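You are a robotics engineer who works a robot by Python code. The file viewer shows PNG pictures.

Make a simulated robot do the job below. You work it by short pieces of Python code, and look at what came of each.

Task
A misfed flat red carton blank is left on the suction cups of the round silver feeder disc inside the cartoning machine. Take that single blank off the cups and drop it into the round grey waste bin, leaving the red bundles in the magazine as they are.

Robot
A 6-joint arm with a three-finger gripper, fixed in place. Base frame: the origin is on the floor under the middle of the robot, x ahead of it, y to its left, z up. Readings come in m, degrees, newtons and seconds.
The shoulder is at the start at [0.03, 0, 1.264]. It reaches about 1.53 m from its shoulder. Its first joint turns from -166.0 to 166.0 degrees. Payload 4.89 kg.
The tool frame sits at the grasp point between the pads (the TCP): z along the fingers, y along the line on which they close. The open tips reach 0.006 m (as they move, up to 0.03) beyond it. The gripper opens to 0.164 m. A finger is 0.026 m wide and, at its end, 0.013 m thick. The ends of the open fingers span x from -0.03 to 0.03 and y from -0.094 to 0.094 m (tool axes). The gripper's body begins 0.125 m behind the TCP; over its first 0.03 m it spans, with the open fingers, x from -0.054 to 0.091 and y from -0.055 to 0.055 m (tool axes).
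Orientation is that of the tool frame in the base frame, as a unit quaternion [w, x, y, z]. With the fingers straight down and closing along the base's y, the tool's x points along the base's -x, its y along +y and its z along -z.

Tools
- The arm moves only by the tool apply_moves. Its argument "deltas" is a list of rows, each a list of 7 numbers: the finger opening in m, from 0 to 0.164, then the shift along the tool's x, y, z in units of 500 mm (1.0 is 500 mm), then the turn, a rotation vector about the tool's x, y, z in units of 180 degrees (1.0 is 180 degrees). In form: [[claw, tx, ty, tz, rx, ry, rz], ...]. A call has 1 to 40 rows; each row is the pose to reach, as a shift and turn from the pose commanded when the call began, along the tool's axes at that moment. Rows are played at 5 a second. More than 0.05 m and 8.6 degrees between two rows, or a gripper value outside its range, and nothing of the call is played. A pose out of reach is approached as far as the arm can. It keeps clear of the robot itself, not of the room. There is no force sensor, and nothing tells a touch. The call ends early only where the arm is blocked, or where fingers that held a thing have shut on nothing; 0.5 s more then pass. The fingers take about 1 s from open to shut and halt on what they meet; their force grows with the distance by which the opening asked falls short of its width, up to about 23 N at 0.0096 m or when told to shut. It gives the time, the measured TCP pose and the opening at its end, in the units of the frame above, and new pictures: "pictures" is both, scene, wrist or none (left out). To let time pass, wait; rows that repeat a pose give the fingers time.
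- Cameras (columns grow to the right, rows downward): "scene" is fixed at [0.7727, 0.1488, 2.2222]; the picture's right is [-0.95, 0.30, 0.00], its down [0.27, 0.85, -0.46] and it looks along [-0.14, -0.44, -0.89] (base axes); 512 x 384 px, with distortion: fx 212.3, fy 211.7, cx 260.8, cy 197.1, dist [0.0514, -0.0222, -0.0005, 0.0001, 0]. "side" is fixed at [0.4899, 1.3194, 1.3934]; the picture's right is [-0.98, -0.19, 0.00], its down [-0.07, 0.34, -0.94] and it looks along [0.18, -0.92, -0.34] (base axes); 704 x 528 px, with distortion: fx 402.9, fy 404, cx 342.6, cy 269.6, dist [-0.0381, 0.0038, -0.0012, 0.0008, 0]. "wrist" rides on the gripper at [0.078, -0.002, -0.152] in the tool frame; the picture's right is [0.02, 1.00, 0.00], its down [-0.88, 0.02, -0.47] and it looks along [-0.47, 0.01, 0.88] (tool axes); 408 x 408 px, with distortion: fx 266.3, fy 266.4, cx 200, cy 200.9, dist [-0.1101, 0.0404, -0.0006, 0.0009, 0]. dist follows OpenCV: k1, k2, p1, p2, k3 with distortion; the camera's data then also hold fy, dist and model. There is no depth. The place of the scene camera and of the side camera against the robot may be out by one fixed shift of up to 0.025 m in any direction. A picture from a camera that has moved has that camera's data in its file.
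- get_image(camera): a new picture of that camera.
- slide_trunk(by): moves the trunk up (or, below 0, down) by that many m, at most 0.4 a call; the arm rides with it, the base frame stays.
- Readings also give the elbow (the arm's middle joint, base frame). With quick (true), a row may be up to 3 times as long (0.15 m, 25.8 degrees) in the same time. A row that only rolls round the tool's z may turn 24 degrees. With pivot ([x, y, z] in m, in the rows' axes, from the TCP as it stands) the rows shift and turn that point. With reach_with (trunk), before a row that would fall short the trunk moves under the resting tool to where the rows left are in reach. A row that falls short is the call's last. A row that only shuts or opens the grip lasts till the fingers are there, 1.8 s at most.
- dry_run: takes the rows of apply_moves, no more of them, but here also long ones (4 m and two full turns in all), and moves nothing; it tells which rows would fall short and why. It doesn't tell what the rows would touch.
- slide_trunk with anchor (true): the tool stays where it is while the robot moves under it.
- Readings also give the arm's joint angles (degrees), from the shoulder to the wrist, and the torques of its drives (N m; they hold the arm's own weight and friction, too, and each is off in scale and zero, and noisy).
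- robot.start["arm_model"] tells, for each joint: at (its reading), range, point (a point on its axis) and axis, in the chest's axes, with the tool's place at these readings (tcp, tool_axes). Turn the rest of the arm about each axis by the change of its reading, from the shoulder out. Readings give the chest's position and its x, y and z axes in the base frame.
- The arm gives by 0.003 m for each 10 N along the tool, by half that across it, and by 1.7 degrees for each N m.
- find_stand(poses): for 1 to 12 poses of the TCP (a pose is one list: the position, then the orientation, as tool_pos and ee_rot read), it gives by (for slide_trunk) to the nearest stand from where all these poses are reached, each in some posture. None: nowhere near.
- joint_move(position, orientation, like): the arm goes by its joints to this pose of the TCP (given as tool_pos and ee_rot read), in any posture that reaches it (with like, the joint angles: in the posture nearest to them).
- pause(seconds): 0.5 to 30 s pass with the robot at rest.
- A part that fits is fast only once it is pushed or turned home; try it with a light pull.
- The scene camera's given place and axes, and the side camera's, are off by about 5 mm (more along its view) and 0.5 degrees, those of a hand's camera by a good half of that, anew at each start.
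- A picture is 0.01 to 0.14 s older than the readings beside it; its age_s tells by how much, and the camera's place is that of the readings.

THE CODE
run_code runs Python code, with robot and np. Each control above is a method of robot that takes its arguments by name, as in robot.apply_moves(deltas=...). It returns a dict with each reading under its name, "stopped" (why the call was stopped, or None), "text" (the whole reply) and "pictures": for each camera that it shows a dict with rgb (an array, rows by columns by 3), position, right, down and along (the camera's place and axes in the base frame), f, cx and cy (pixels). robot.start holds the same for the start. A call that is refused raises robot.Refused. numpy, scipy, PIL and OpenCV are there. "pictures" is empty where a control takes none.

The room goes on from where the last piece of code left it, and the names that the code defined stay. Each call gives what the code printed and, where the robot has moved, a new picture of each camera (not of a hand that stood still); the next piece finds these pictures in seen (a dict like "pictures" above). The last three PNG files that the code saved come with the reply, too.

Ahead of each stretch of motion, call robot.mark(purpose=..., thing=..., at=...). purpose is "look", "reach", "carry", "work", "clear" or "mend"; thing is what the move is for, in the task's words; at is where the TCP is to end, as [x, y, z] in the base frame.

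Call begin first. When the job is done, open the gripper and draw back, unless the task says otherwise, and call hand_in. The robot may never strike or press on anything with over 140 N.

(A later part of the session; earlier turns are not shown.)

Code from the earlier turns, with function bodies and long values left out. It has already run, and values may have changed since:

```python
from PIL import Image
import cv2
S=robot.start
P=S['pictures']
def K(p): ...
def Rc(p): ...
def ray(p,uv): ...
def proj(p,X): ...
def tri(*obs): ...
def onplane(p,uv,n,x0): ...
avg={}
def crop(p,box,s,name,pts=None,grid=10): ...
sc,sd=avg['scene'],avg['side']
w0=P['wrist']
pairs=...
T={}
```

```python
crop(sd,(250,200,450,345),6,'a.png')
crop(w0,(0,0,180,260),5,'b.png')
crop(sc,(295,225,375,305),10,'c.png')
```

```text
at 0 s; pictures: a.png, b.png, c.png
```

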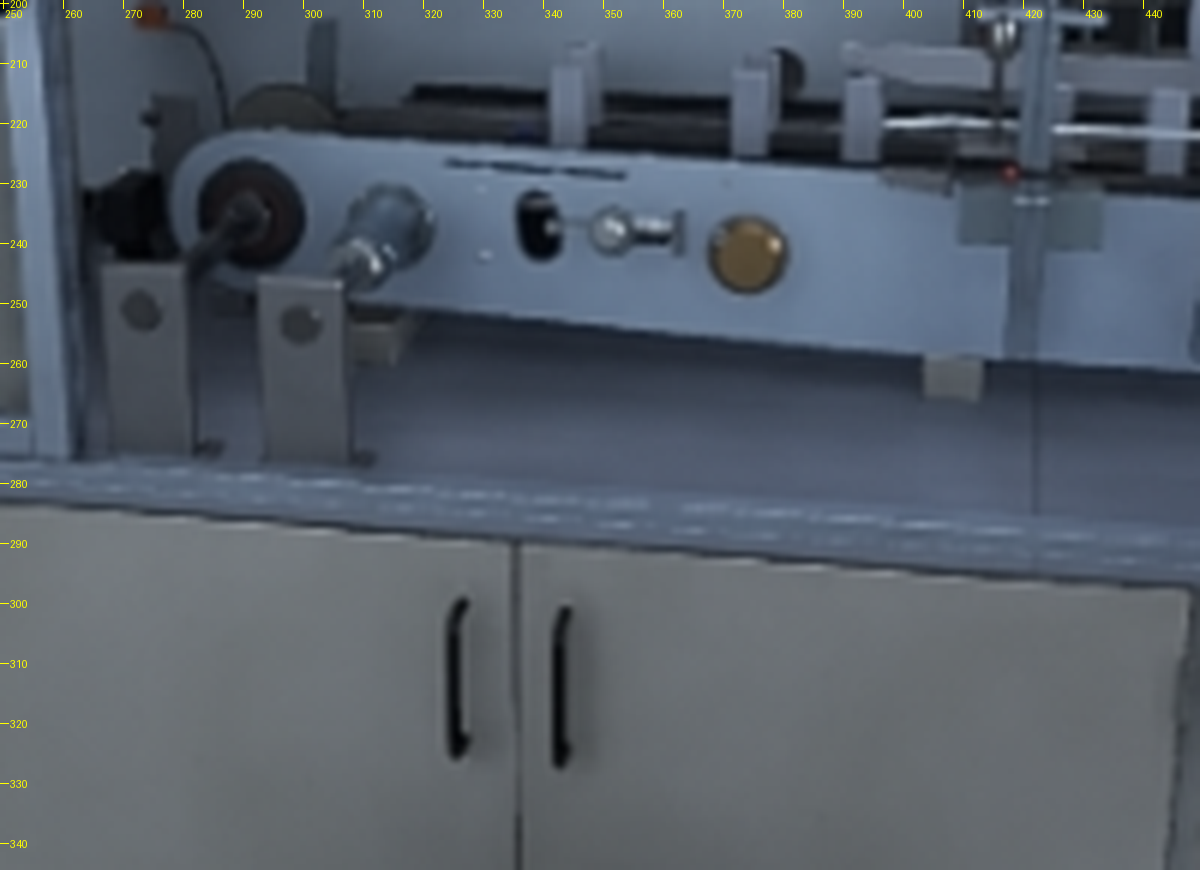

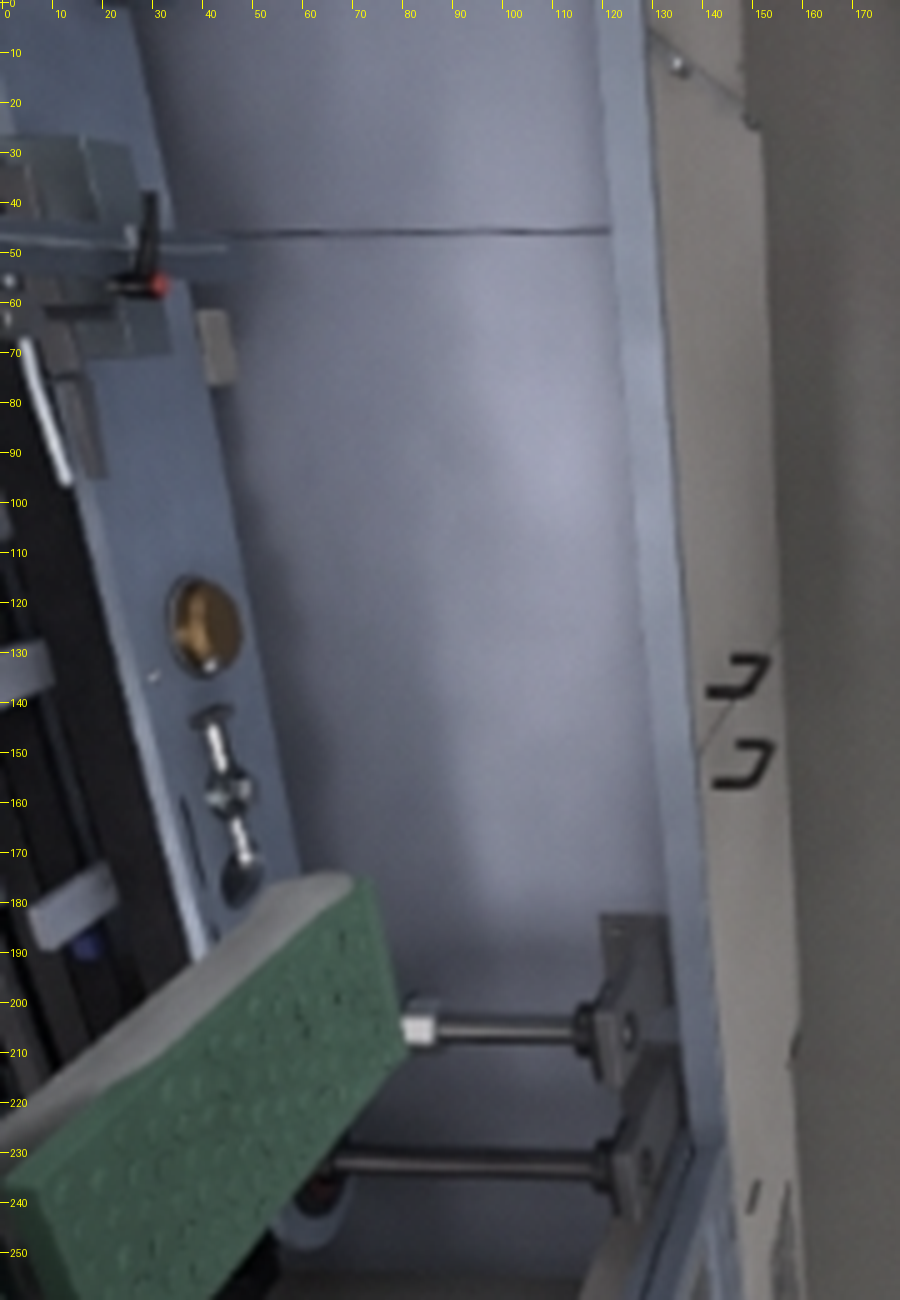

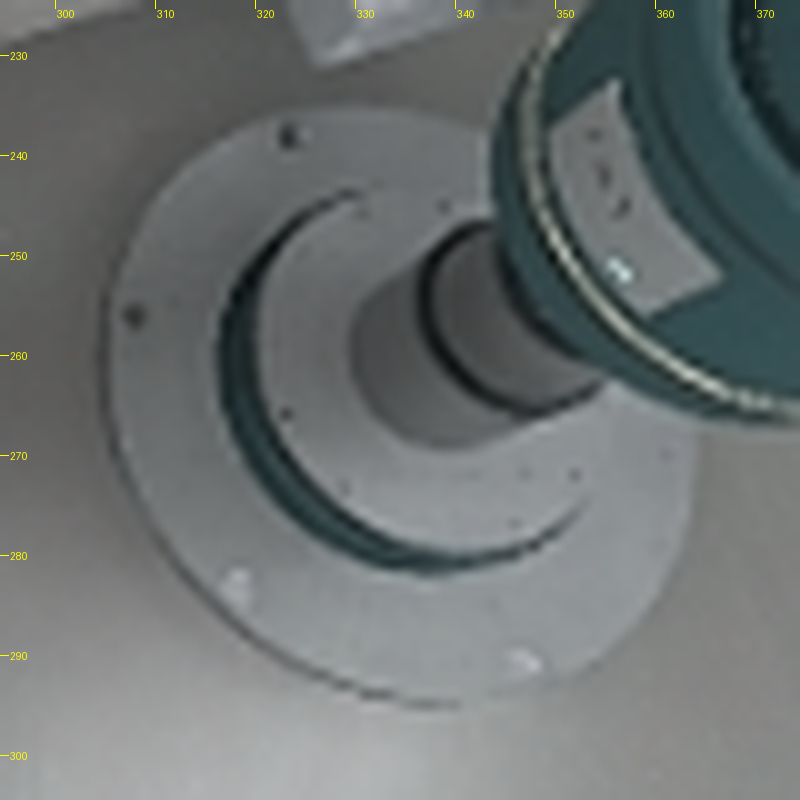

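```python
from scipy.optimize import least_squares
from scipy.spatial.transform import Rotation as Rot, Slerp
def q2R(q): return Rot.from_quat([q[1],q[2],q[3],q[0]]).as_matrix()
def R2q(R):
    q=Rot.from_matrix(R).as_quat(); return [q[3],q[0],q[1],q[2]]
def adj(p,x):
    q=dict(p); R=Rot.from_rotvec(x[3:6]).as_matrix()@Rc(p)
    q['position']=np.array(p['position'])+x[:3]; q['right'],q['down'],q['along']=R.T; return q
obs={k:{'sc':a,'sd':b} for k,(a,b) in pairs.items() if 'blank' not in k and 'cup' not in k}
obs['brass']['w']=(41,124.7)
obs['red']={'sc':(269,177.8),'sd':(418,228.2),'w':(31.3,56.4)}
obs['ax1']={'sc':(203,228),'sd':(299.7,253.5),'w':(125,206)}
obs['ax2']={'sc':(184,233.5),'sd':(273,251.3),'w':(128.8,232)}
obs['seam']={'sc':(280.8,213.2),'sd':(422,285.3),'w':(121.6,45.7)}
obs['blue']={'sc':(205,173.8),'sd':(336.7,221.7),'w':(17,188.5)}
obs['h1b']={'sc':(241,241),'sd':(342.7,326.7),'w':(152.5,131.5)}
obs['h2b']={'sc':(231,244.2),'sd':(325.3,325.2),'w':(153.8,148.6)}
obs['bolt1']={'sc':(308,256),'sd':(466,447.3)}
obs['bolt2']={'sc':(318.3,283),'sd':(470.3,496.5),'w':(250.5,7.5)}
obs['bolt3']={'sc':(347,290.6)}
obs={k:v for k,v in obs.items() if len(v)>1}
p0=np.array(S['tool_pos']);R0=q2R(S['ee_rot'])
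known=[('sd',(398.6,56),p0+R0@[0,0.088,0.006]),('sd',(401,63.3),p0+R0@[0,-0.085,0.006])]
rim={'sc':[(251,279.8),(228,306),(274.6,306),(251,332.7),(236,287),(266,326.7)],
     'sd':[(260,388),(352,383),(308,359),(303,413.6),(280,409.7),(330,409)],
     'w':[(217,143),(286,137),(255,108.5),(248,175.3)]}
cams={'sc':sc,'sd':sd,'w':w0}
names=list(obs)
X0=[tri(*[(cams[c],uv) for c,uv in obs[k].items()])[0] for k in names]
def unpack(x): return {c:adj(cams[c],x[6*i:6*i+6]) for i,c in enumerate(cams)}
def res(x):
    C=unpack(x); r=[]
    r+=list(x[0:3]/0.014)+list(x[3:6]/0.008)+list(x[6:9]/0.014)+list(x[9:12]/0.008)+list(x[12:15]/0.003)+list(x[15:18]/0.005)
    b=x[18:22]; X=x[22:].reshape(-1,3)
    for k,Xk in zip(names,X):
        for c,uv in obs[k].items(): r+=list((proj(C[c],Xk)[0]-uv)/0.5)
    for c,uv,Xk in known: r+=list((proj(C[c],Xk)[0]-uv)/0.7)
    for c,l in rim.items():
        for uv in l: r.append((np.linalg.norm(onplane(C[c],uv,[0,0,1],b[:3])-b[:3])-b[3])/0.004)
    r.append((np.hypot(*X[names.index('bolt1')][:2])-np.hypot(*X[names.index('bolt2')][:2]))/0.02)
    return np.array(r)
x0=np.r_[np.zeros(18),0.83,0.1,0.45,0.16,np.ravel(X0)]
o=least_squares(res,x0,loss='soft_l1')
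print(o.cost); print(o.x[:18].reshape(3,6)); print('bin',o.x[18:22])
C=unpack(o.x); BIN=o.x[18:22].copy()
for k,X in zip(names,o.x[22:].reshape(-1,3)): print(k,X,[np.round(proj(C[c],X)[0]-uv,1) for c,uv in obs[k].items()])
for k,(a,b) in pairs.items():
    if 'blank' in k or 'cup' in k:
        T[k],e=tri((C['sc'],a),(C['sd'],b)); print(k,T[k],np.round(e,4))
# frame top beam lower edge, posts
for uv in [(0,52),(100,35),(200,17),(280,2)]: print('beam',[onplane(C['sc'],uv,[0,1,0],[0,y,0]) for y in (-0.36,-0.40)])
for uv in [(262,275),(248,10),(640,280),(690,20)]: print('post',onplane(C['sd'],uv,[0,1,0],[0,-0.38,0]))
```

```text
5.760972244088711
[[ 0.0136 -0.0005 -0.0112  0.0014 -0.0041  0.0011]
 [ 0.0023 -0.0009 -0.0178  0.0005  0.0004 -0.006 ]
 [-0.0001  0.0002  0.001   0.0002  0.      0.0015]]
bin [0.8542 0.1165 0.4698 0.1673]
hub [ 0.7527 -1.057   1.2464] [array([ 0., -0.]), array([-0.,  0.])]
pivUR [ 0.6806 -1.0042  1.3778] [array([-0.1,  0. ]), array([ 0.1, -0. ])]
pivLR [ 0.6701 -1.0101  1.1164] [array([-0.4,  0.2]), array([ 0.3, -0. ])]
rodend [ 0.585  -0.7546  1.3126] [array([-0.,  0.]), array([ 0., -0.])]
counter rodend [ 0.3958 -0.7893  1.4503] [array([ 0.1, -0. ]), array([-0.,  0.])]
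plate BL [ 0.4002 -1.0344  1.1761] [array([ 0., -0.]), array([-0.,  0.])]
plate BR [ 0.3392 -1.0284  1.1778] [array([ 0.1, -0. ]), array([-0.1,  0. ])]
brass [ 0.706  -0.7154  0.7816] [array([0.1, 0.3]), array([-0.1, -0. ]), array([-0.1,  0. ])]
estopL [ 0.1329 -0.224   0.819 ] [array([ 0.1, -0.1]), array([-0.1,  0. ])]
estopR [-0.3533 -0.2346  0.8366] [array([ 0.1, -0.1]), array([-0.1,  0. ])]
red [ 0.4845 -0.6338  0.8869] [array([-0. , -0.2]), array([0., 0.]), array([0.1, 0. ])]
ax1 [ 1.0319 -0.4359  0.788 ] [array([ 0. , -0.1]), array([-0.4, -0.1]), array([ 0. , -0.3])]
ax2 [ 1.1617 -0.4338  0.7905] [array([0.1, 0. ]), array([0.2, 0.2]), array([-0. ,  0.3])]
seam [ 0.45   -0.4201  0.675 ] [array([ 0.1, -0.1]), array([0.1, 0. ]), array([0. , 0.1])]
blue [ 0.9299 -0.8293  0.8538] [array([-0.1,  0.2]), array([ 0., -0.]), array([-0.1, -0. ])]
h1b [ 0.8081 -0.3626  0.4581] [array([-0.1, -0. ]), array([ 0., -0.]), array([ 0. , -0.1])]
h2b [ 0.893  -0.3608  0.4585] [array([0., 0.]), array([-0., -0.]), array([-0., -0.])]
bolt1 [ 0.2124 -0.1379  0.0363] [array([-0.2,  0.1]), array([ 0.1, -0. ])]
bolt2 [0.2202 0.1219 0.0387] [array([-0.2,  0.2]), array([ 0., -0.]), array([-0.1, -0.1])]
blank near hi [ 0.6253 -0.7472  1.4091] [0.0036 0.0036]
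blank near lo [ 0.4758 -0.7509  1.3306] [0.0028 0.0028]
blank far hi [ 0.6353 -0.9561  1.4149] [0.005 0.005]
blank far lo [ 0.4847 -0.9646  1.3352] [0.0054 0.0054]
counter cup near [ 0.454  -0.8313  1.4153] [0.0001 0.0001]
counter cup far [ 0.4544 -0.8884  1.4167] [0.0011 0.0011]
beam [array([ 1.0994, -0.36  ,  1.9948]), array([ 1.1241, -0.4   ,  1.9778])]
beam [array([ 0.9334, -0.36  ,  1.9932]), array([ 0.945, -0.4  ,  1.976])]
beam [array([ 0.7503, -0.36  ,  1.9973]), array([ 0.7475, -0.4   ,  1.9805])]
beam [array([ 0.5887, -0.36  ,  2.0009]), array([ 0.5732, -0.4   ,  1.9844])]
post [ 1.2053 -0.38    0.6868]
post [ 1.1882 -0.38    1.7897]
post [-0.423  -0.38    0.7791]
post [-0.373  -0.38    1.7099]
at 0 s; pictures: none, as the robot has not moved
```

```python
a,b=ray(C['sd'],(396,114.3)),ray(C['sd'],(426.3,131.7))
n=np.cross(a[1],b[1]);n/=np.linalg.norm(n);n*=np.sign(n[2]);print('n',n)
cs=[onplane(C['sc'],uv,n,a[0]) for uv in [(239.3,114),(266,119),(255,93.5),(229.3,87.2)]]
print(np.array(cs),[np.linalg.norm(cs[i]-cs[i-1]) for i in range(4)])
cur={'p':p0.copy(),'R':R0.copy(),'g':0.164}
def rows_of(poses):
    out=[]
    for p,R,g in poses:
        out.append([float(g)]+list(cur['R'].T@(p-cur['p'])/0.5)+list(Rot.from_matrix(cur['R'].T@R).as_rotvec()/np.pi))
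    return [[float(v) for v in r] for r in out]
def steps(poses):
    L=[(cur['p'],cur['R'],cur['g'])]+list(poses)
    return max(np.linalg.norm(L[i+1][0]-L[i][0]) for i in range(len(poses))),max(np.degrees(Rot.from_matrix(L[i][1].T@L[i+1][1]).magnitude()) for i in range(len(poses)))
def ease(t): return 0.5-0.5*np.cos(np.pi*np.clip(t,0,1))
def slerp(Ra,Rb,s): return Ra@Rot.from_rotvec(s*Rot.from_matrix(Ra.T@Rb).as_rotvec()).as_matrix()
def bez(pts,s):
    pts=[np.array(p,float) for p in pts]
    while len(pts)>1: pts=[(1-s)*a+s*b for a,b in zip(pts,pts[1:])]
    return pts[0]
def play(poses,**k):
    r=robot.apply_moves(deltas=rows_of(poses),**k)
    cur['p'],cur['R'],cur['g']=poses[-1]
    print(r['text']); print('err',np.array(r['tool_pos'])-cur['p'],np.degrees(Rot.from_matrix(cur['R'].T@q2R(r['ee_rot'])).as_rotvec()))
    return r
th=np.radians(28.3); nb=np.array([-np.sin(th),0,np.cos(th)])
zt=np.array([0,-1.,0]); yt=-nb; Rg=np.array([np.cross(yt,zt),yt,zt]).T
E=(cs[0]+cs[1])/2; pre=E+[0,0.13,0]; print(E,pre,R2q(Rg))
N=20
app=[(bez([p0,p0+[0,-0.12,-0.12],pre+[0,0.2,0],pre],ease(i/N)),slerp(R0,Rg,ease(i/N)),0.164+(0.05-0.164)*ease(i/N)) for i in range(1,N+1)]
print(steps(app)); print(robot.dry_run(deltas=rows_of(app))['text'])
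print(robot.dry_run(deltas=rows_of(app+[(E+[0,-0.02,0],Rg,0.05),(E+[0,0.25,0.03],Rg,0.05),(np.array([0.8,0,1.1]),R0,0.05),(np.array([0.854,0.116,0.55]),R0,0.05)]))['text'])
```

```text
n [-0.4672 -0.0145  0.884 ]
[[ 0.6299 -0.74    1.4145]
 [ 0.4803 -0.7452  1.3353]
 [ 0.4771 -0.9737  1.3299]
 [ 0.6293 -0.9644  1.4105]] [np.float64(0.22439759511612897), np.float64(0.16931115639568797), np.float64(0.22863912693984176), np.float64(0.17247142156385784)]
[ 0.5551 -0.7426  1.3749] [ 0.5551 -0.6126  1.3749] [np.float64(0.172860237251687), np.float64(0.172860237251687), np.float64(0.685652490972862), np.float64(-0.685652490972862)]
(np.float64(0.04030919202496924), np.float64(7.296963667091019))
every row is in reach
every row is in reach
at 0 s; pictures: scene, wrist, side
```

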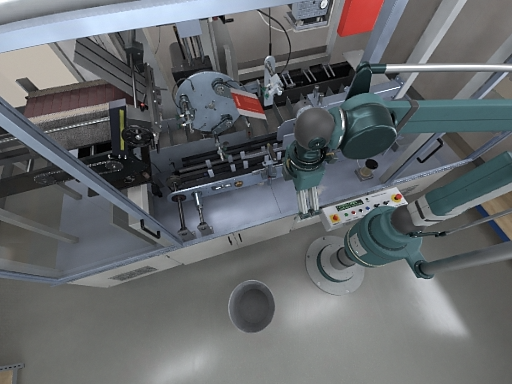

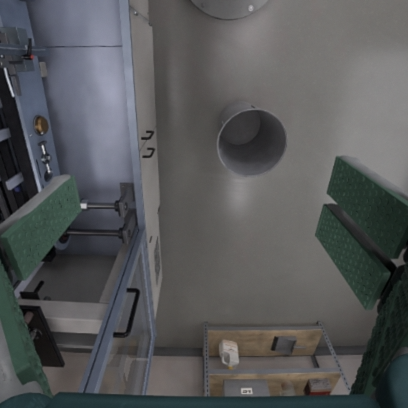

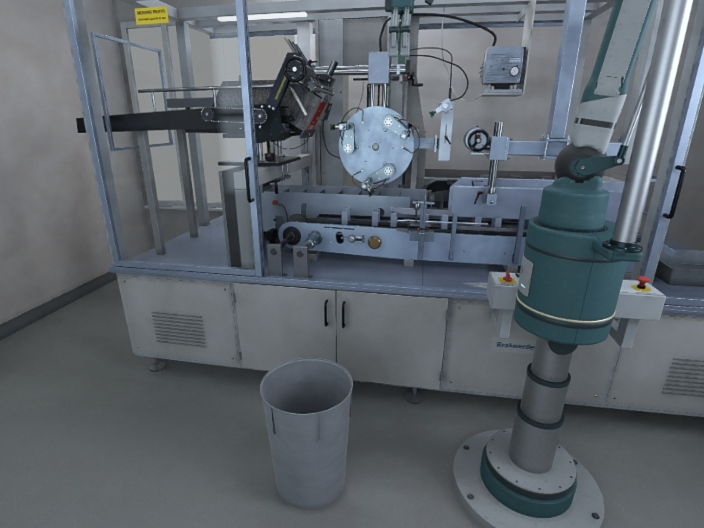

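```python
E=np.array([0.553,-0.745,1.373]); pre=E+[0,0.11,0]
app=[(bez([p0,p0+[0,-0.12,-0.12],pre+[0,0.2,0],pre],ease(i/N)),slerp(R0,Rg,ease(i/N)),0.164+(0.046-0.164)*ease(i/N)) for i in range(1,N+1)]
print(steps(app))
robot.mark(purpose='reach',thing='misfed red carton blank',at=[float(v) for v in E+[0,-0.012,0]])
r=play(app)
```

```text
(np.float64(0.042829328249098415), np.float64(7.296963667091019))
clock: 4.7
tool_pos: [0.5537, -0.6356, 1.3718]
ee_rot: [0.175, 0.172, 0.686, -0.685]
gripper_width: 0.0457
joint angles: [33.0, 20.4, 0.0, 144.9, -90.0, 56.7, 28.4]
joint torques: [3.24, -37.42, 0.18, -19.83, -2.53, 0.05, -0.31]
elbow: [0.2037, -0.1121, 1.8205]
joints allow a turn about the tool's z of: [140.0, -200.0]
trunk travel left (down, up): [-0.311, 0.079]
chest position: [-0.0004, -0.0007, 1.2642]
chest axes: [[1.0, 0.0, 0.0001], [0.0, 1.0, 0.0001], [-0.0001, -0.0001, 1.0]]
err [ 0.0007 -0.0006 -0.0012] [-0.138  -0.2159  0.1066]
at 5 s; pictures: scene, wrist, side
```

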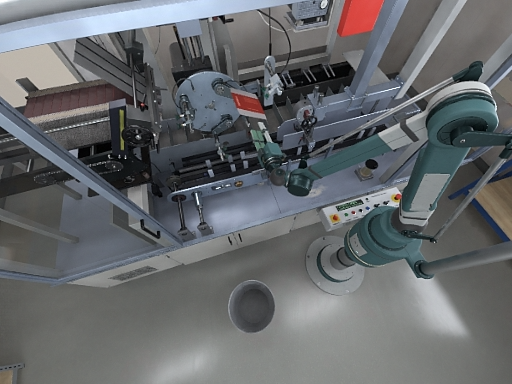

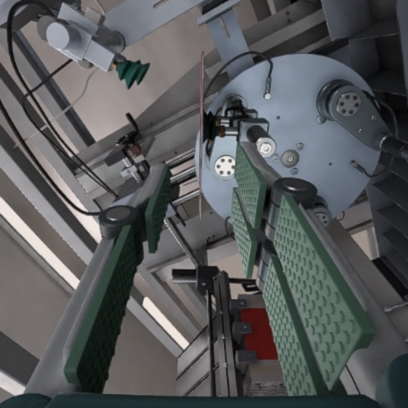

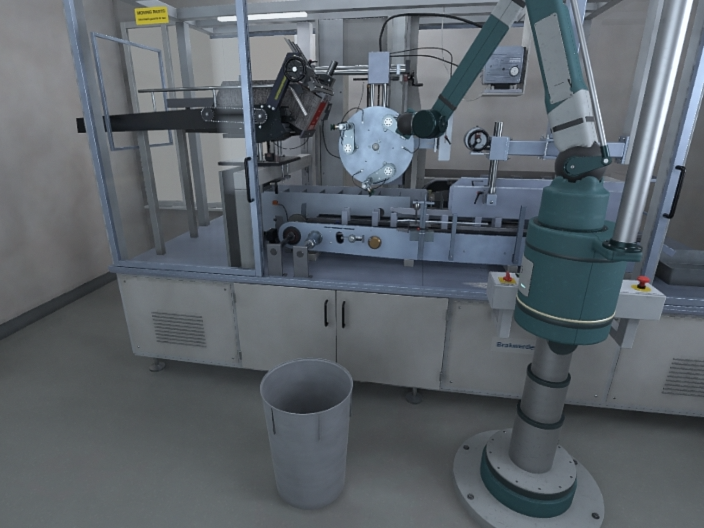

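```python
w1=seen['wrist']; s1=seen['scene']; p1=np.array(r['tool_pos']); R1=q2R(r['ee_rot'])
pts=proj(w1,cs+[T['counter cup near'],[0.585,-0.7546,1.3126],[0.7527,-1.057,1.2464],[0.6806,-1.0042,1.3778],[0.6701,-1.0101,1.1164],[0.3958,-0.7893,1.4503]])
print(pts)
tips=proj(w1,[p1+R1@np.array(v) for v in [(0.013,-0.023,0.028),(-0.013,-0.023,0.028),(0.03,0.023,0.028),(-0.03,0.023,0.028)]]);print(tips)
crop(w1,(110,30,310,260),5,'a.png',pts=np.r_[pts,tips])
crop(w1,(180,90,290,170),10,'b.png')
crop(s1,(205,55,325,205),7,'c.png')
```

```text
[[197.727  223.2136]
 [199.5025  59.5358]
 [201.4858  56.516 ]
 [200.0812 156.8137]
 [130.6737  72.4772]
 [264.0506 146.4092]
 [288.4489 158.4268]
 [225.2723 164.6099]
 [344.3155 102.2268]
 [ 62.4488  38.7478]]
[[169.5416 164.1071]
 [170.5836 196.2392]
 [235.2742 142.3626]
 [229.054  216.3401]]
at 5 s; pictures: a.png, b.png, c.png
```

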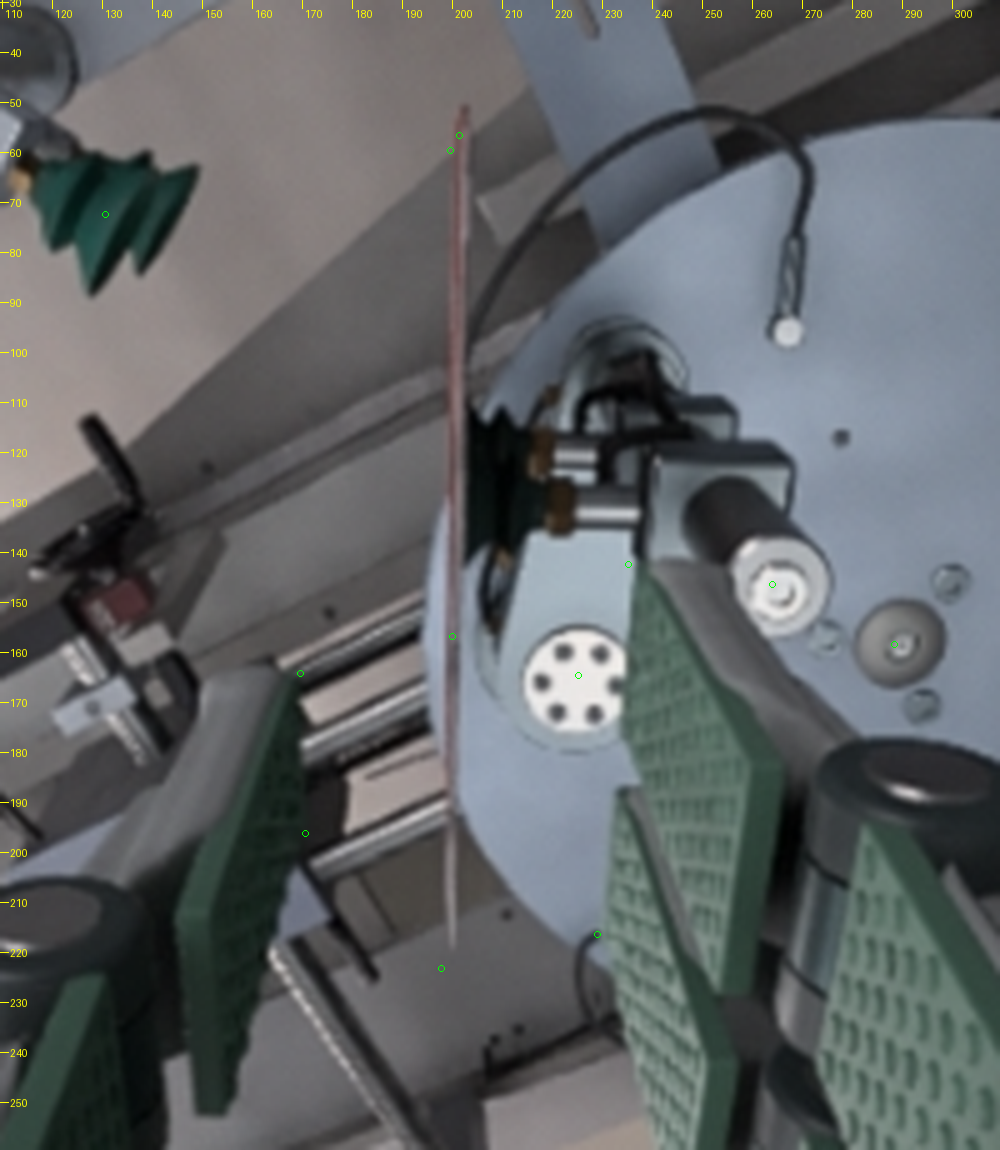

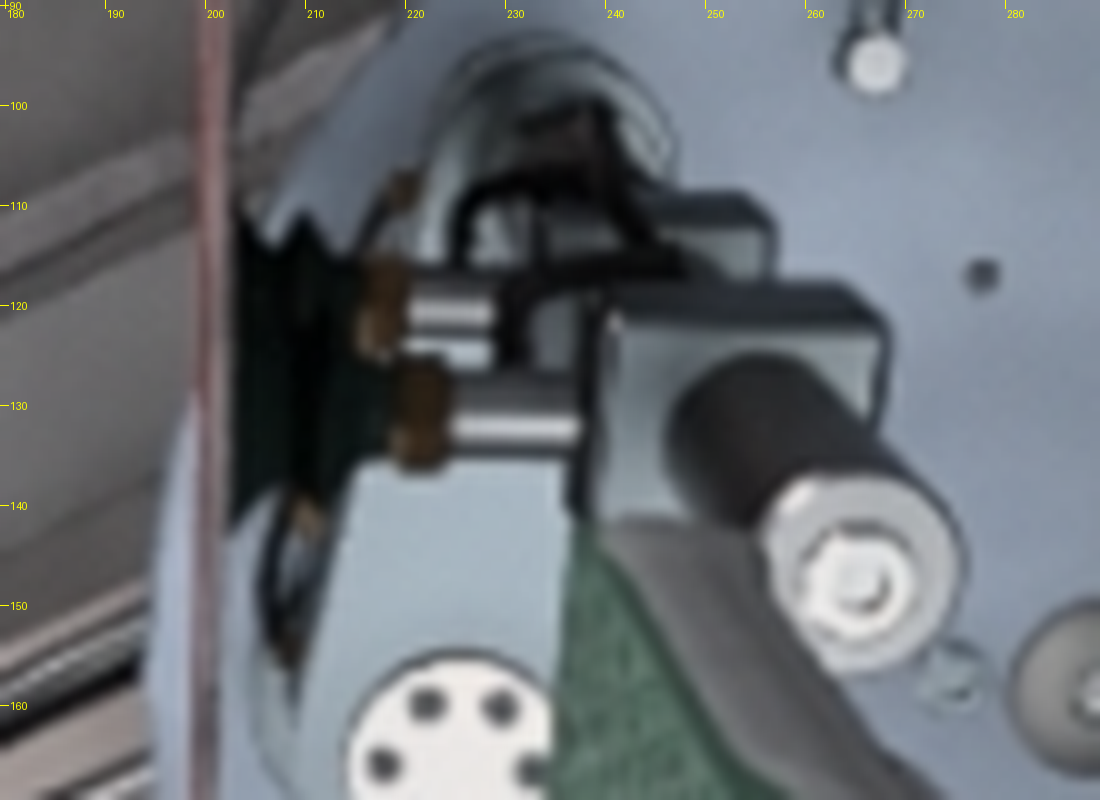

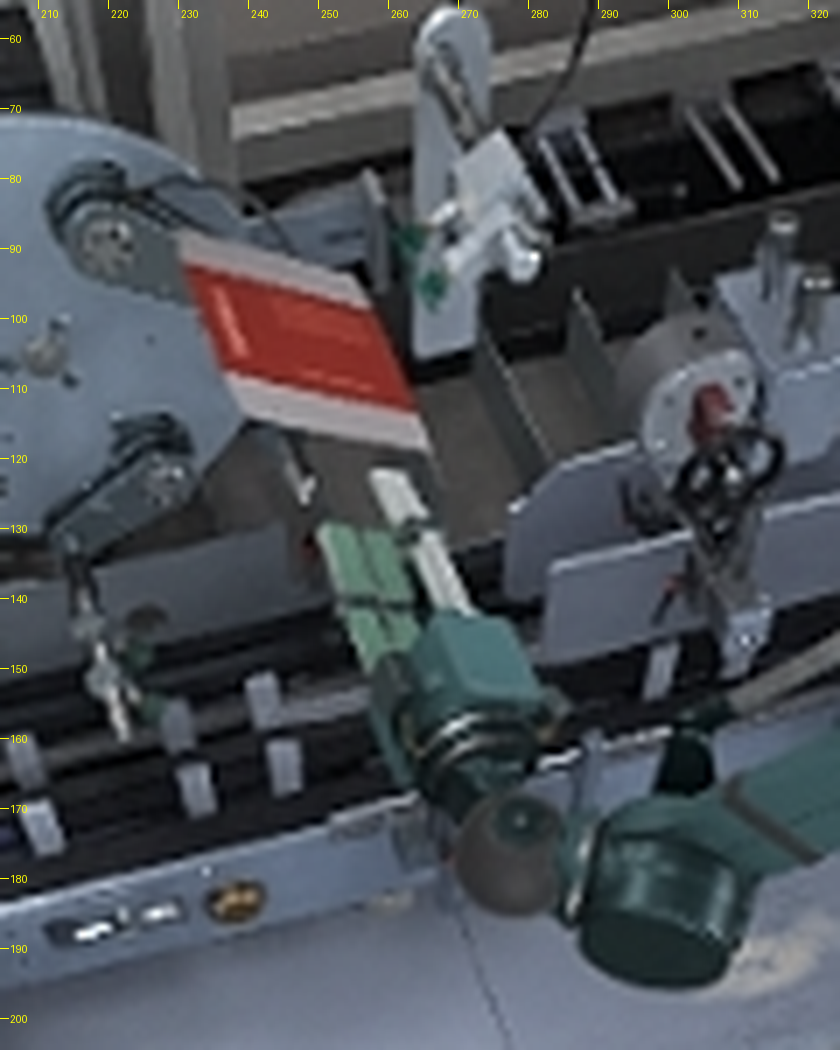

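```python
tl=lambda X:R1.T@(X-p1)
hi,e1=tri((w1,(199.8,219)),(C['sc'],(239.3,114)));lo,e2=tri((w1,(202.5,50.5)),(C['sc'],(266,119)))
print(hi,lo,e1,e2,tl(hi),tl(lo))
rod,e=tri((w1,(265.5,147.8)),(C['sc'],(248,125.3)),(C['sd'],(402.8,135.7)));print('rod',rod,tl(rod),e)
for uv in [(230,131),(224,120),(202.5,143),(256,146),(238,130)]:
    print(uv,tl(onplane(w1,uv,R1[:,0],rod)))
for uv in [(128,88.5),(139,60)]:
    print('counter',tl(onplane(w1,uv,[0,1,0],[0,-0.831,0])))
for uv,x in [((166,164),0.013),((237,142.5),0.03),((233.5,187.5),-0.004)]:
    print('tip',tl(onplane(w1,uv,R1[:,0],p1+R1[:,0]*x)))
```

```text
[ 0.6288 -0.7445  1.4108] [ 0.4764 -0.7522  1.329 ] [0.0004207999138850035, 0.0004207999138850723] [0.0016280171469915002, 0.0016280171469914481] [-0.0842  0.0012  0.1092] [0.0888 0.0006 0.1162]
rod [ 0.5855 -0.7521  1.3124] [0.0007 0.0671 0.1167] [0.0007210402885176871, 0.0003221060378619025, 0.000511315136421216]
(230, 131) [0.0007 0.0373 0.1852]
(224, 120) [0.0007 0.0353 0.2548]
(202.5, 143) [0.0007 0.0019 0.1273]
(256, 146) [0.0007 0.0585 0.1211]
(238, 130) [0.0007 0.0484 0.1919]
counter [ 0.0492 -0.0909  0.195 ]
counter [ 0.0816 -0.075   0.1949]
tip [ 0.013  -0.0256  0.0281]
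tip [0.03   0.0242 0.0278]
tip [-0.004   0.0243  0.0268]
at 5 s; pictures: none, as the robot has not moved
```

```python
G=cur['p']+Rg@np.array([0.001,0.001,0.122]); ps=cur['p'].copy()
robot.mark(purpose='reach',thing='misfed red carton blank',at=[float(v) for v in G])
r=play([(ps+(G-ps)*ease(i/7),Rg,0.046) for i in range(1,8)]+[(G,Rg,0.0)])
```

```text
clock: 7.5
tool_pos: [0.5544, -0.7583, 1.3701]
ee_rot: [-0.175, -0.173, -0.685, 0.686]
gripper_width: 0.0012
joint angles: [41.4, 25.6, 0.0, 141.4, -90.1, 48.5, 28.4]
joint torques: [2.49, -42.82, 0.1, -21.29, -1.99, -0.08, -0.24]
elbow: [0.2231, -0.1703, 1.7962]
joints allow a turn about the tool's z of: [140.0, -200.0]
trunk travel left (down, up): [-0.311, 0.079]
chest position: [-0.0004, -0.0006, 1.2642]
chest axes: [[1.0, 0.0, 0.0], [0.0, 1.0, 0.0], [0.0, 0.0, 1.0]]
err [ 0.0018 -0.0013 -0.0015] [ 0.0389 -0.1769  0.1851]
at 8 s; pictures: scene, wrist, side
```

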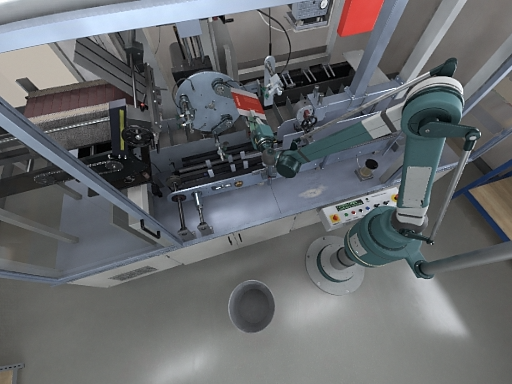

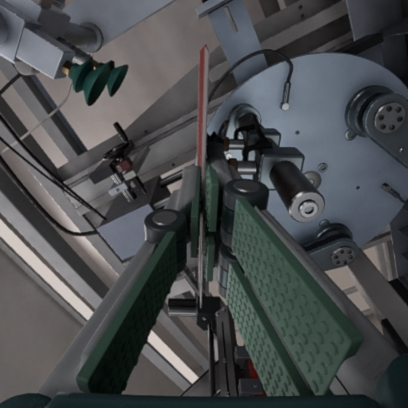

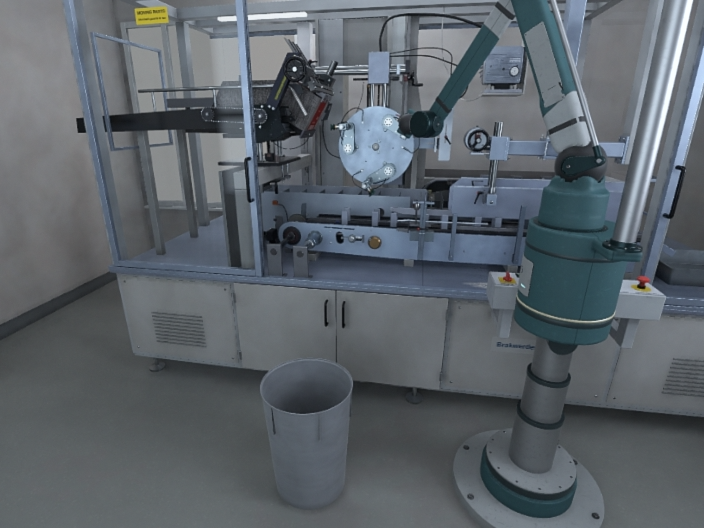

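```python
w2=seen['wrist']
L=G+nb*0.03+np.array([0,0.008,0])
robot.mark(purpose='work',thing='misfed red carton blank, off the suction cups',at=[float(v) for v in L])
r=play([(bez([G,G+nb*0.018,L],ease(i/7)),Rg,0.0) for i in range(1,8)],pictures='both')
crop(r['pictures']['wrist'],(90,20,330,320),4,'a.png',grid=20)
crop(r['pictures']['scene'],(205,55,305,165),8,'b.png')
```

```text
clock: 9.2
tool_pos: [0.5403, -0.7494, 1.3969]
ee_rot: [0.175, 0.172, 0.686, -0.685]
gripper_width: 0.0012
joint angles: [41.6, 22.2, 0.0, 139.3, -89.9, 48.2, 28.3]
joint torques: [3.36, -40.9, 0.13, -23.06, -2.32, 0.09, -0.36]
elbow: [0.1982, -0.151, 1.8107]
joints allow a turn about the tool's z of: [140.0, -200.0]
trunk travel left (down, up): [-0.311, 0.079]
chest position: [-0.0004, -0.0005, 1.2642]
chest axes: [[1.0, 0.0, 0.0001], [0.0, 1.0, -0.0001], [-0.0001, 0.0001, 1.0]]
err [ 0.0019 -0.0004 -0.0012] [-0.138  -0.2159  0.1066]
at 9 s; pictures: scene, wrist, side, a.png, b.png
```

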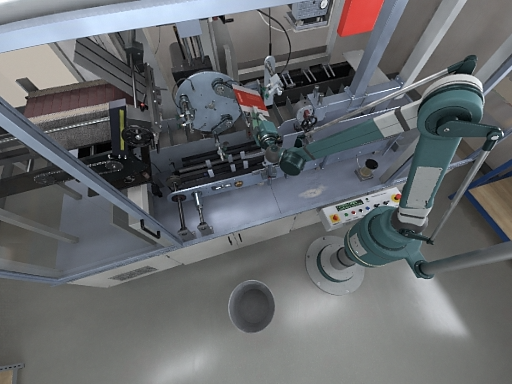

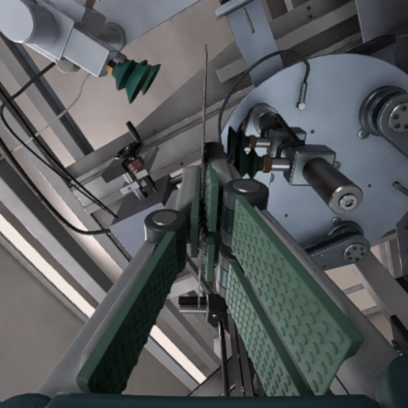

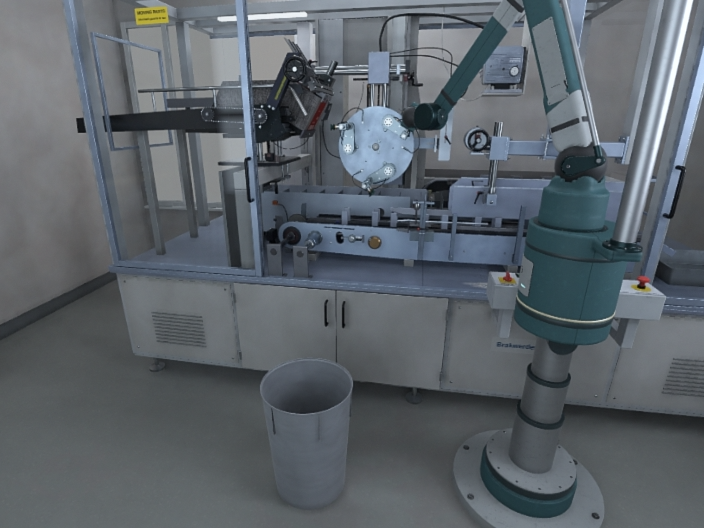

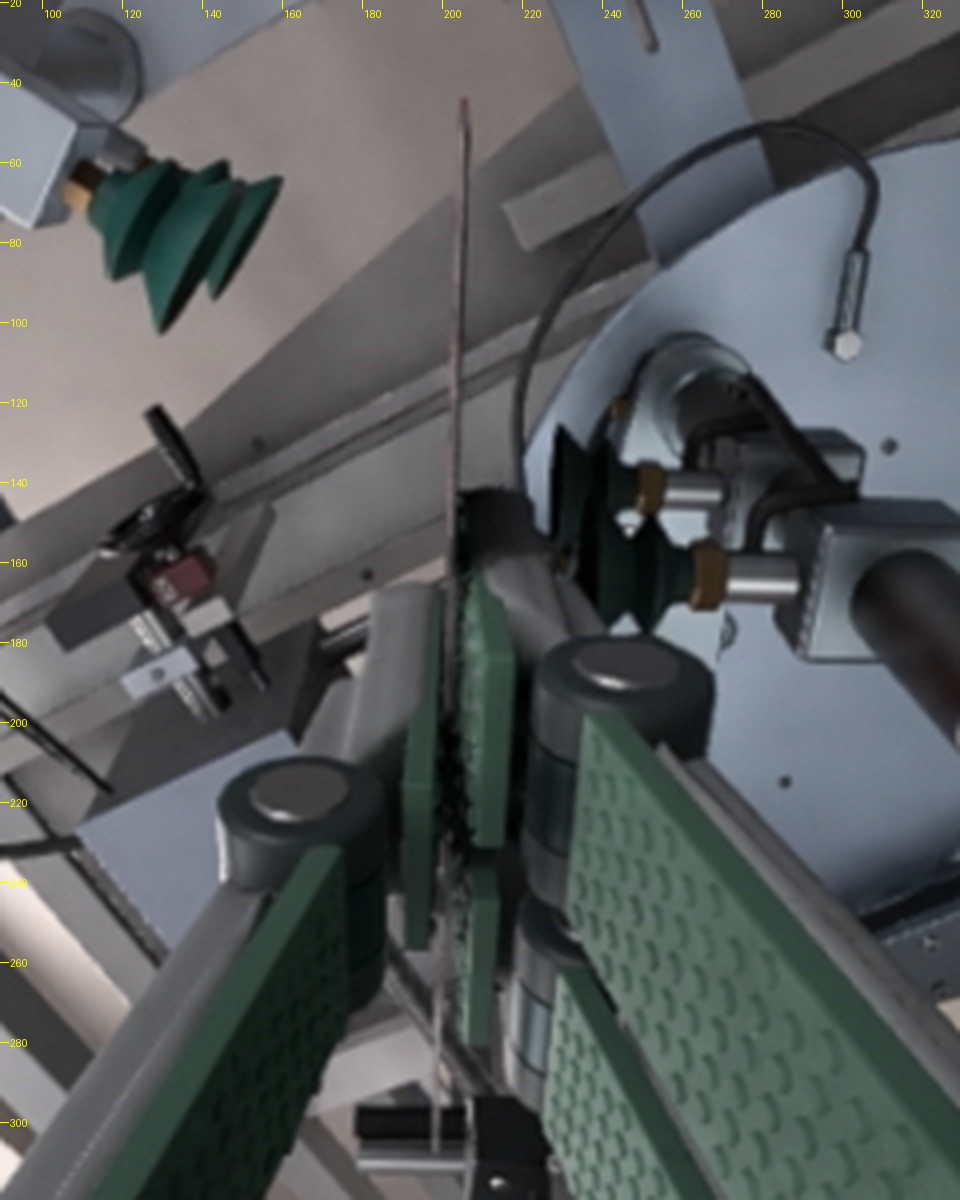

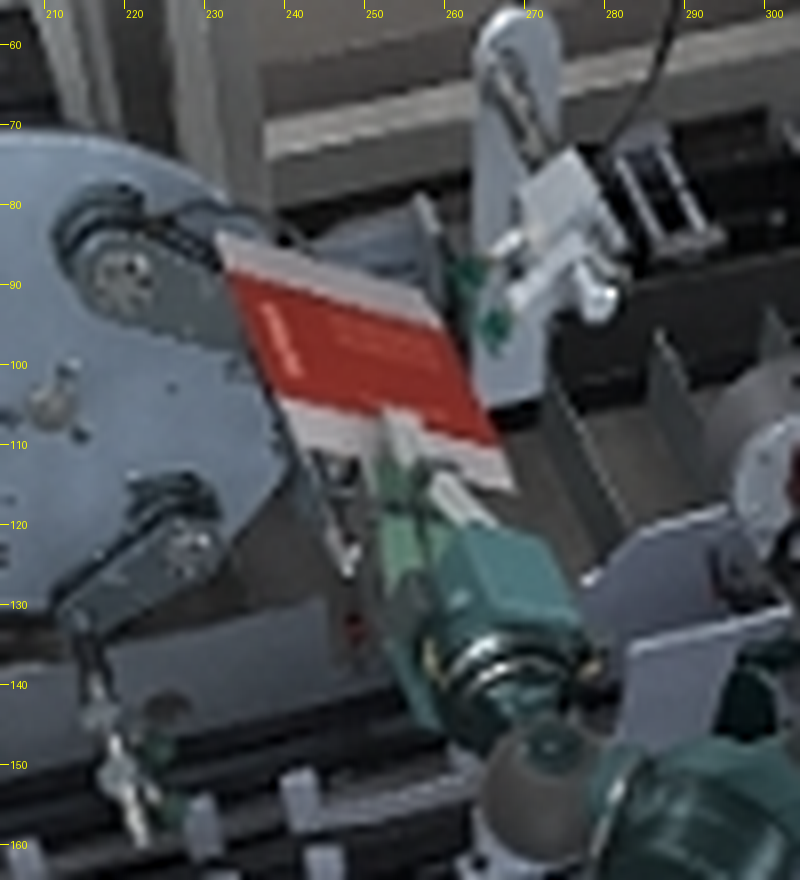

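```python
Rd=Rot.from_rotvec([np.pi/2,0,0]).as_matrix()@Rg; print(Rd)
D=np.array([BIN[0],BIN[1],0.56])
A=L+[0,0.22,0]; B=D+[0,0,0.17]
pts=[L+(A-L)*s for s in np.linspace(0,1,50)[:-1]]+[bez([A,A+[0,0.35,0],B+[0,0,0.45],B],s) for s in np.linspace(0,1,200)[:-1]]+[B+(D-B)*s for s in np.linspace(0,1,50)]
pts=np.array(pts); sl=np.r_[0,np.cumsum(np.linalg.norm(np.diff(pts,axis=0),axis=1))]; print(sl[-1])
N=38; v=np.array([min(1,(i+.5)/5,(N-i-.5)/5) for i in range(N)]); ss=np.cumsum(v)/v.sum()*sl[-1]
carry=[(np.array([np.interp(s,sl,pts[:,k]) for k in range(3)]),slerp(Rg,Rd,ease((s-0.24)/0.9)),0.0) for s in ss]
print(steps(carry))
for p,R,g in carry[::3]: print(p,'blank end',p+R[:,2]*0.215,'wrist',p-R[:,2]*0.297)
print(robot.dry_run(deltas=rows_of(carry))['text'])
```

```text
[[-0.8805  0.4741  0.    ]
 [ 0.4741  0.8805 -0.    ]
 [-0.     -0.     -1.    ]]
1.4959590031128696
(np.float64(0.045332091003420505), np.float64(7.108971946330456))
[ 0.5384 -0.7445  1.3981] blank end [ 0.5384 -0.9595  1.3981] wrist [ 0.5384 -0.4475  1.3981]
[ 0.5384 -0.6765  1.3981] blank end [ 0.5384 -0.8915  1.3981] wrist [ 0.5384 -0.3795  1.3981]
[ 0.5384 -0.545   1.3981] blank end [ 0.5384 -0.76    1.3981] wrist [ 0.5384 -0.248   1.3981]
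[ 0.5501 -0.4102  1.3893] blank end [ 0.5501 -0.625   1.3791] wrist [ 0.5501 -0.1135  1.4034]
[ 0.5866 -0.2834  1.358 ] blank end [ 0.5866 -0.4916  1.3044] wrist [0.5866 0.0043 1.432 ]
[ 0.6388 -0.1699  1.3047] blank end [ 0.6388 -0.3505  1.1879] wrist [0.6388 0.0794 1.466 ]
[ 0.6978 -0.0727  1.2306] blank end [ 0.6978 -0.1989  1.0565] wrist [0.6978 0.1017 1.471 ]
[0.7557 0.0063 1.1365] blank end [ 0.7557 -0.0559  0.9307] wrist [0.7557 0.0922 1.4208]
[0.8048 0.0648 1.0243] blank end [0.8048 0.0502 0.8098] wrist [0.8048 0.085  1.3207]
[0.8388 0.1012 0.8981] blank end [0.8388 0.1012 0.6831] wrist [0.8388 0.1012 1.1951]
[0.8536 0.1159 0.764 ] blank end [0.8536 0.1159 0.549 ] wrist [0.8536 0.1159 1.061 ]
[0.8542 0.1165 0.6325] blank end [0.8542 0.1165 0.4175] wrist [0.8542 0.1165 0.9295]
[0.8542 0.1165 0.5645] blank end [0.8542 0.1165 0.3495] wrist [0.8542 0.1165 0.8615]
every row is in reach
at 9 s; pictures: scene, wrist, side
```

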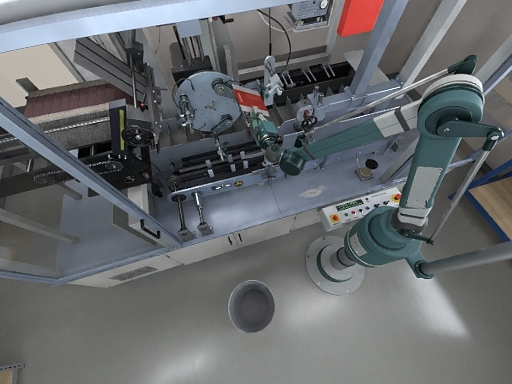

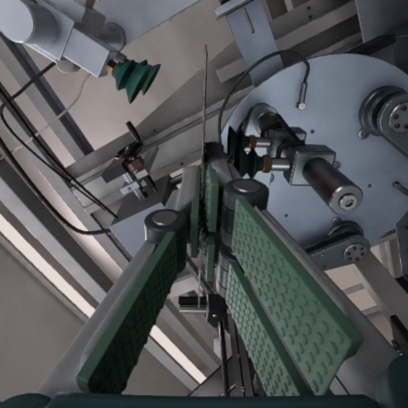

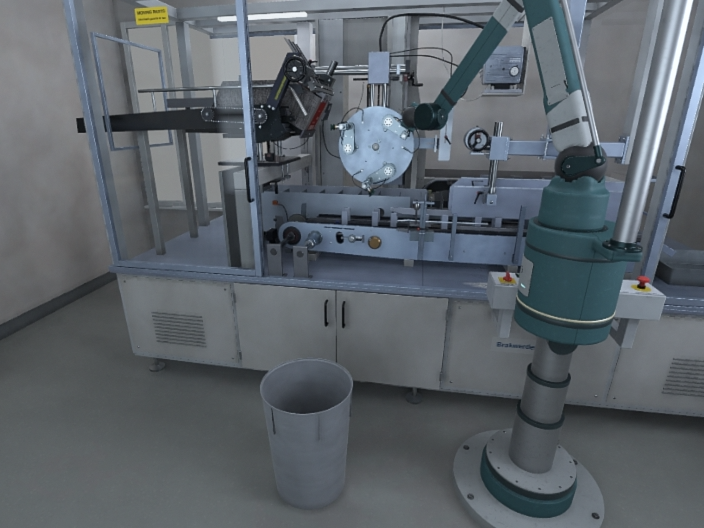

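```python
robot.mark(purpose='carry',thing='misfed red carton blank, to the round grey waste bin',at=[float(v) for v in D])
r=play(carry)
```

```text
clock: 17.0
tool_pos: [0.8546, 0.1177, 0.5612]
ee_rot: [0.0, 0.244, 0.97, 0.0]
gripper_width: 0.0012
joint angles: [-8.1, 78.3, 0.0, 163.9, 0.0, 90.0, 36.3]
joint torques: [2.81, -62.02, 0.09, -10.55, -0.14, 0.06, -0.21]
elbow: [0.6051, 0.0815, 1.3852]
joints allow a turn about the tool's z of: [130.0, -200.0]
trunk travel left (down, up): [-0.311, 0.079]
chest position: [-0.0002, -0.0005, 1.2642]
chest axes: [[1.0, 0.0, -0.0001], [0.0, 1.0, -0.0001], [0.0001, 0.0001, 1.0]]
err [0.0004 0.0012 0.0012] [-0.      0.     -0.0608]
at 17 s; pictures: scene, wrist, side
```

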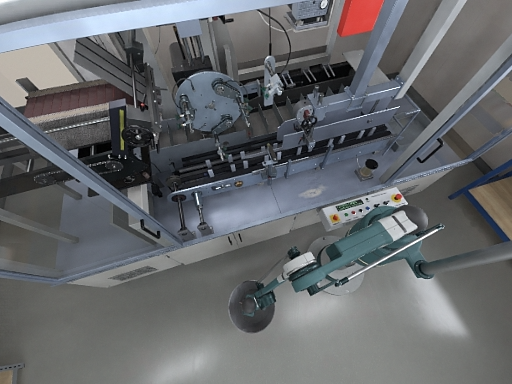

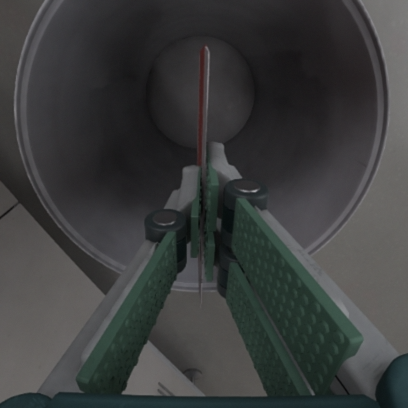

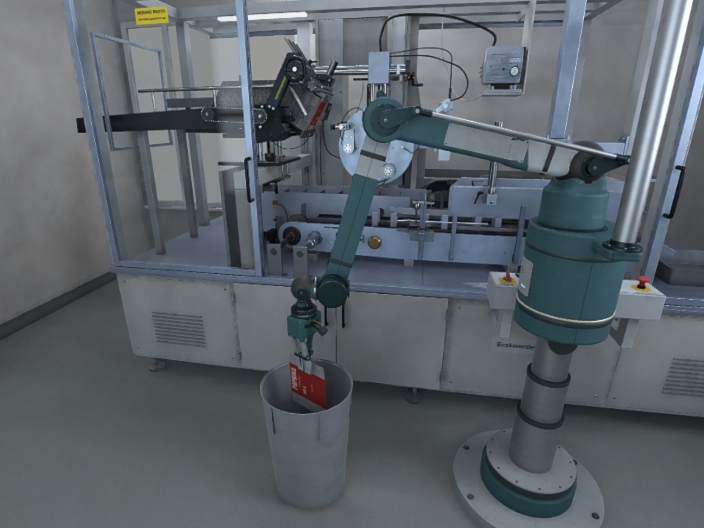

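```python
U=D+[0,0,0.22]
robot.mark(purpose='clear',thing='misfed red carton blank, in the round grey waste bin',at=[float(v) for v in U])
r=play([(D,Rd,0.09)]+[(D+(U-D)*ease(i/8),Rd,0.09+0.074*min(1,i/4)) for i in range(1,9)],pictures='both')
crop(r['pictures']['wrist'],(80,0,320,220),4,'a.png',grid=0)
a=Image.fromarray(sc['rgb']).crop((0,20,300,200)).resize((1200,720),Image.LANCZOS);b=Image.fromarray(r['pictures']['scene']['rgb']).crop((0,20,300,200)).resize((1200,720),Image.LANCZOS)
im=Image.new('RGB',(1200,1440));im.paste(a,(0,0));im.paste(b,(0,720));im.save('b.png')
```

```text
clock: 20.3
tool_pos: [0.8541, 0.1179, 0.7805]
ee_rot: [0.0, 0.244, 0.97, 0.0]
gripper_width: 0.164
joint angles: [-8.1, 58.4, 0.0, 155.3, 0.0, 90.0, 36.4]
joint torques: [3.68, -59.15, 0.15, -14.45, -0.16, -0.18, -0.41]
elbow: [0.5302, 0.0711, 1.5749]
joints allow a turn about the tool's z of: [130.0, -200.0]
trunk travel left (down, up): [-0.311, 0.079]
chest position: [-0.0002, -0.0006, 1.2641]
chest axes: [[1.0, 0.0, -0.0001], [0.0, 1.0, 0.0], [0.0001, 0.0, 1.0]]
err [-0.0001  0.0014  0.0005] [-0.      0.     -0.0608]
at 20 s; pictures: scene, wrist, side, a.png, b.png
```

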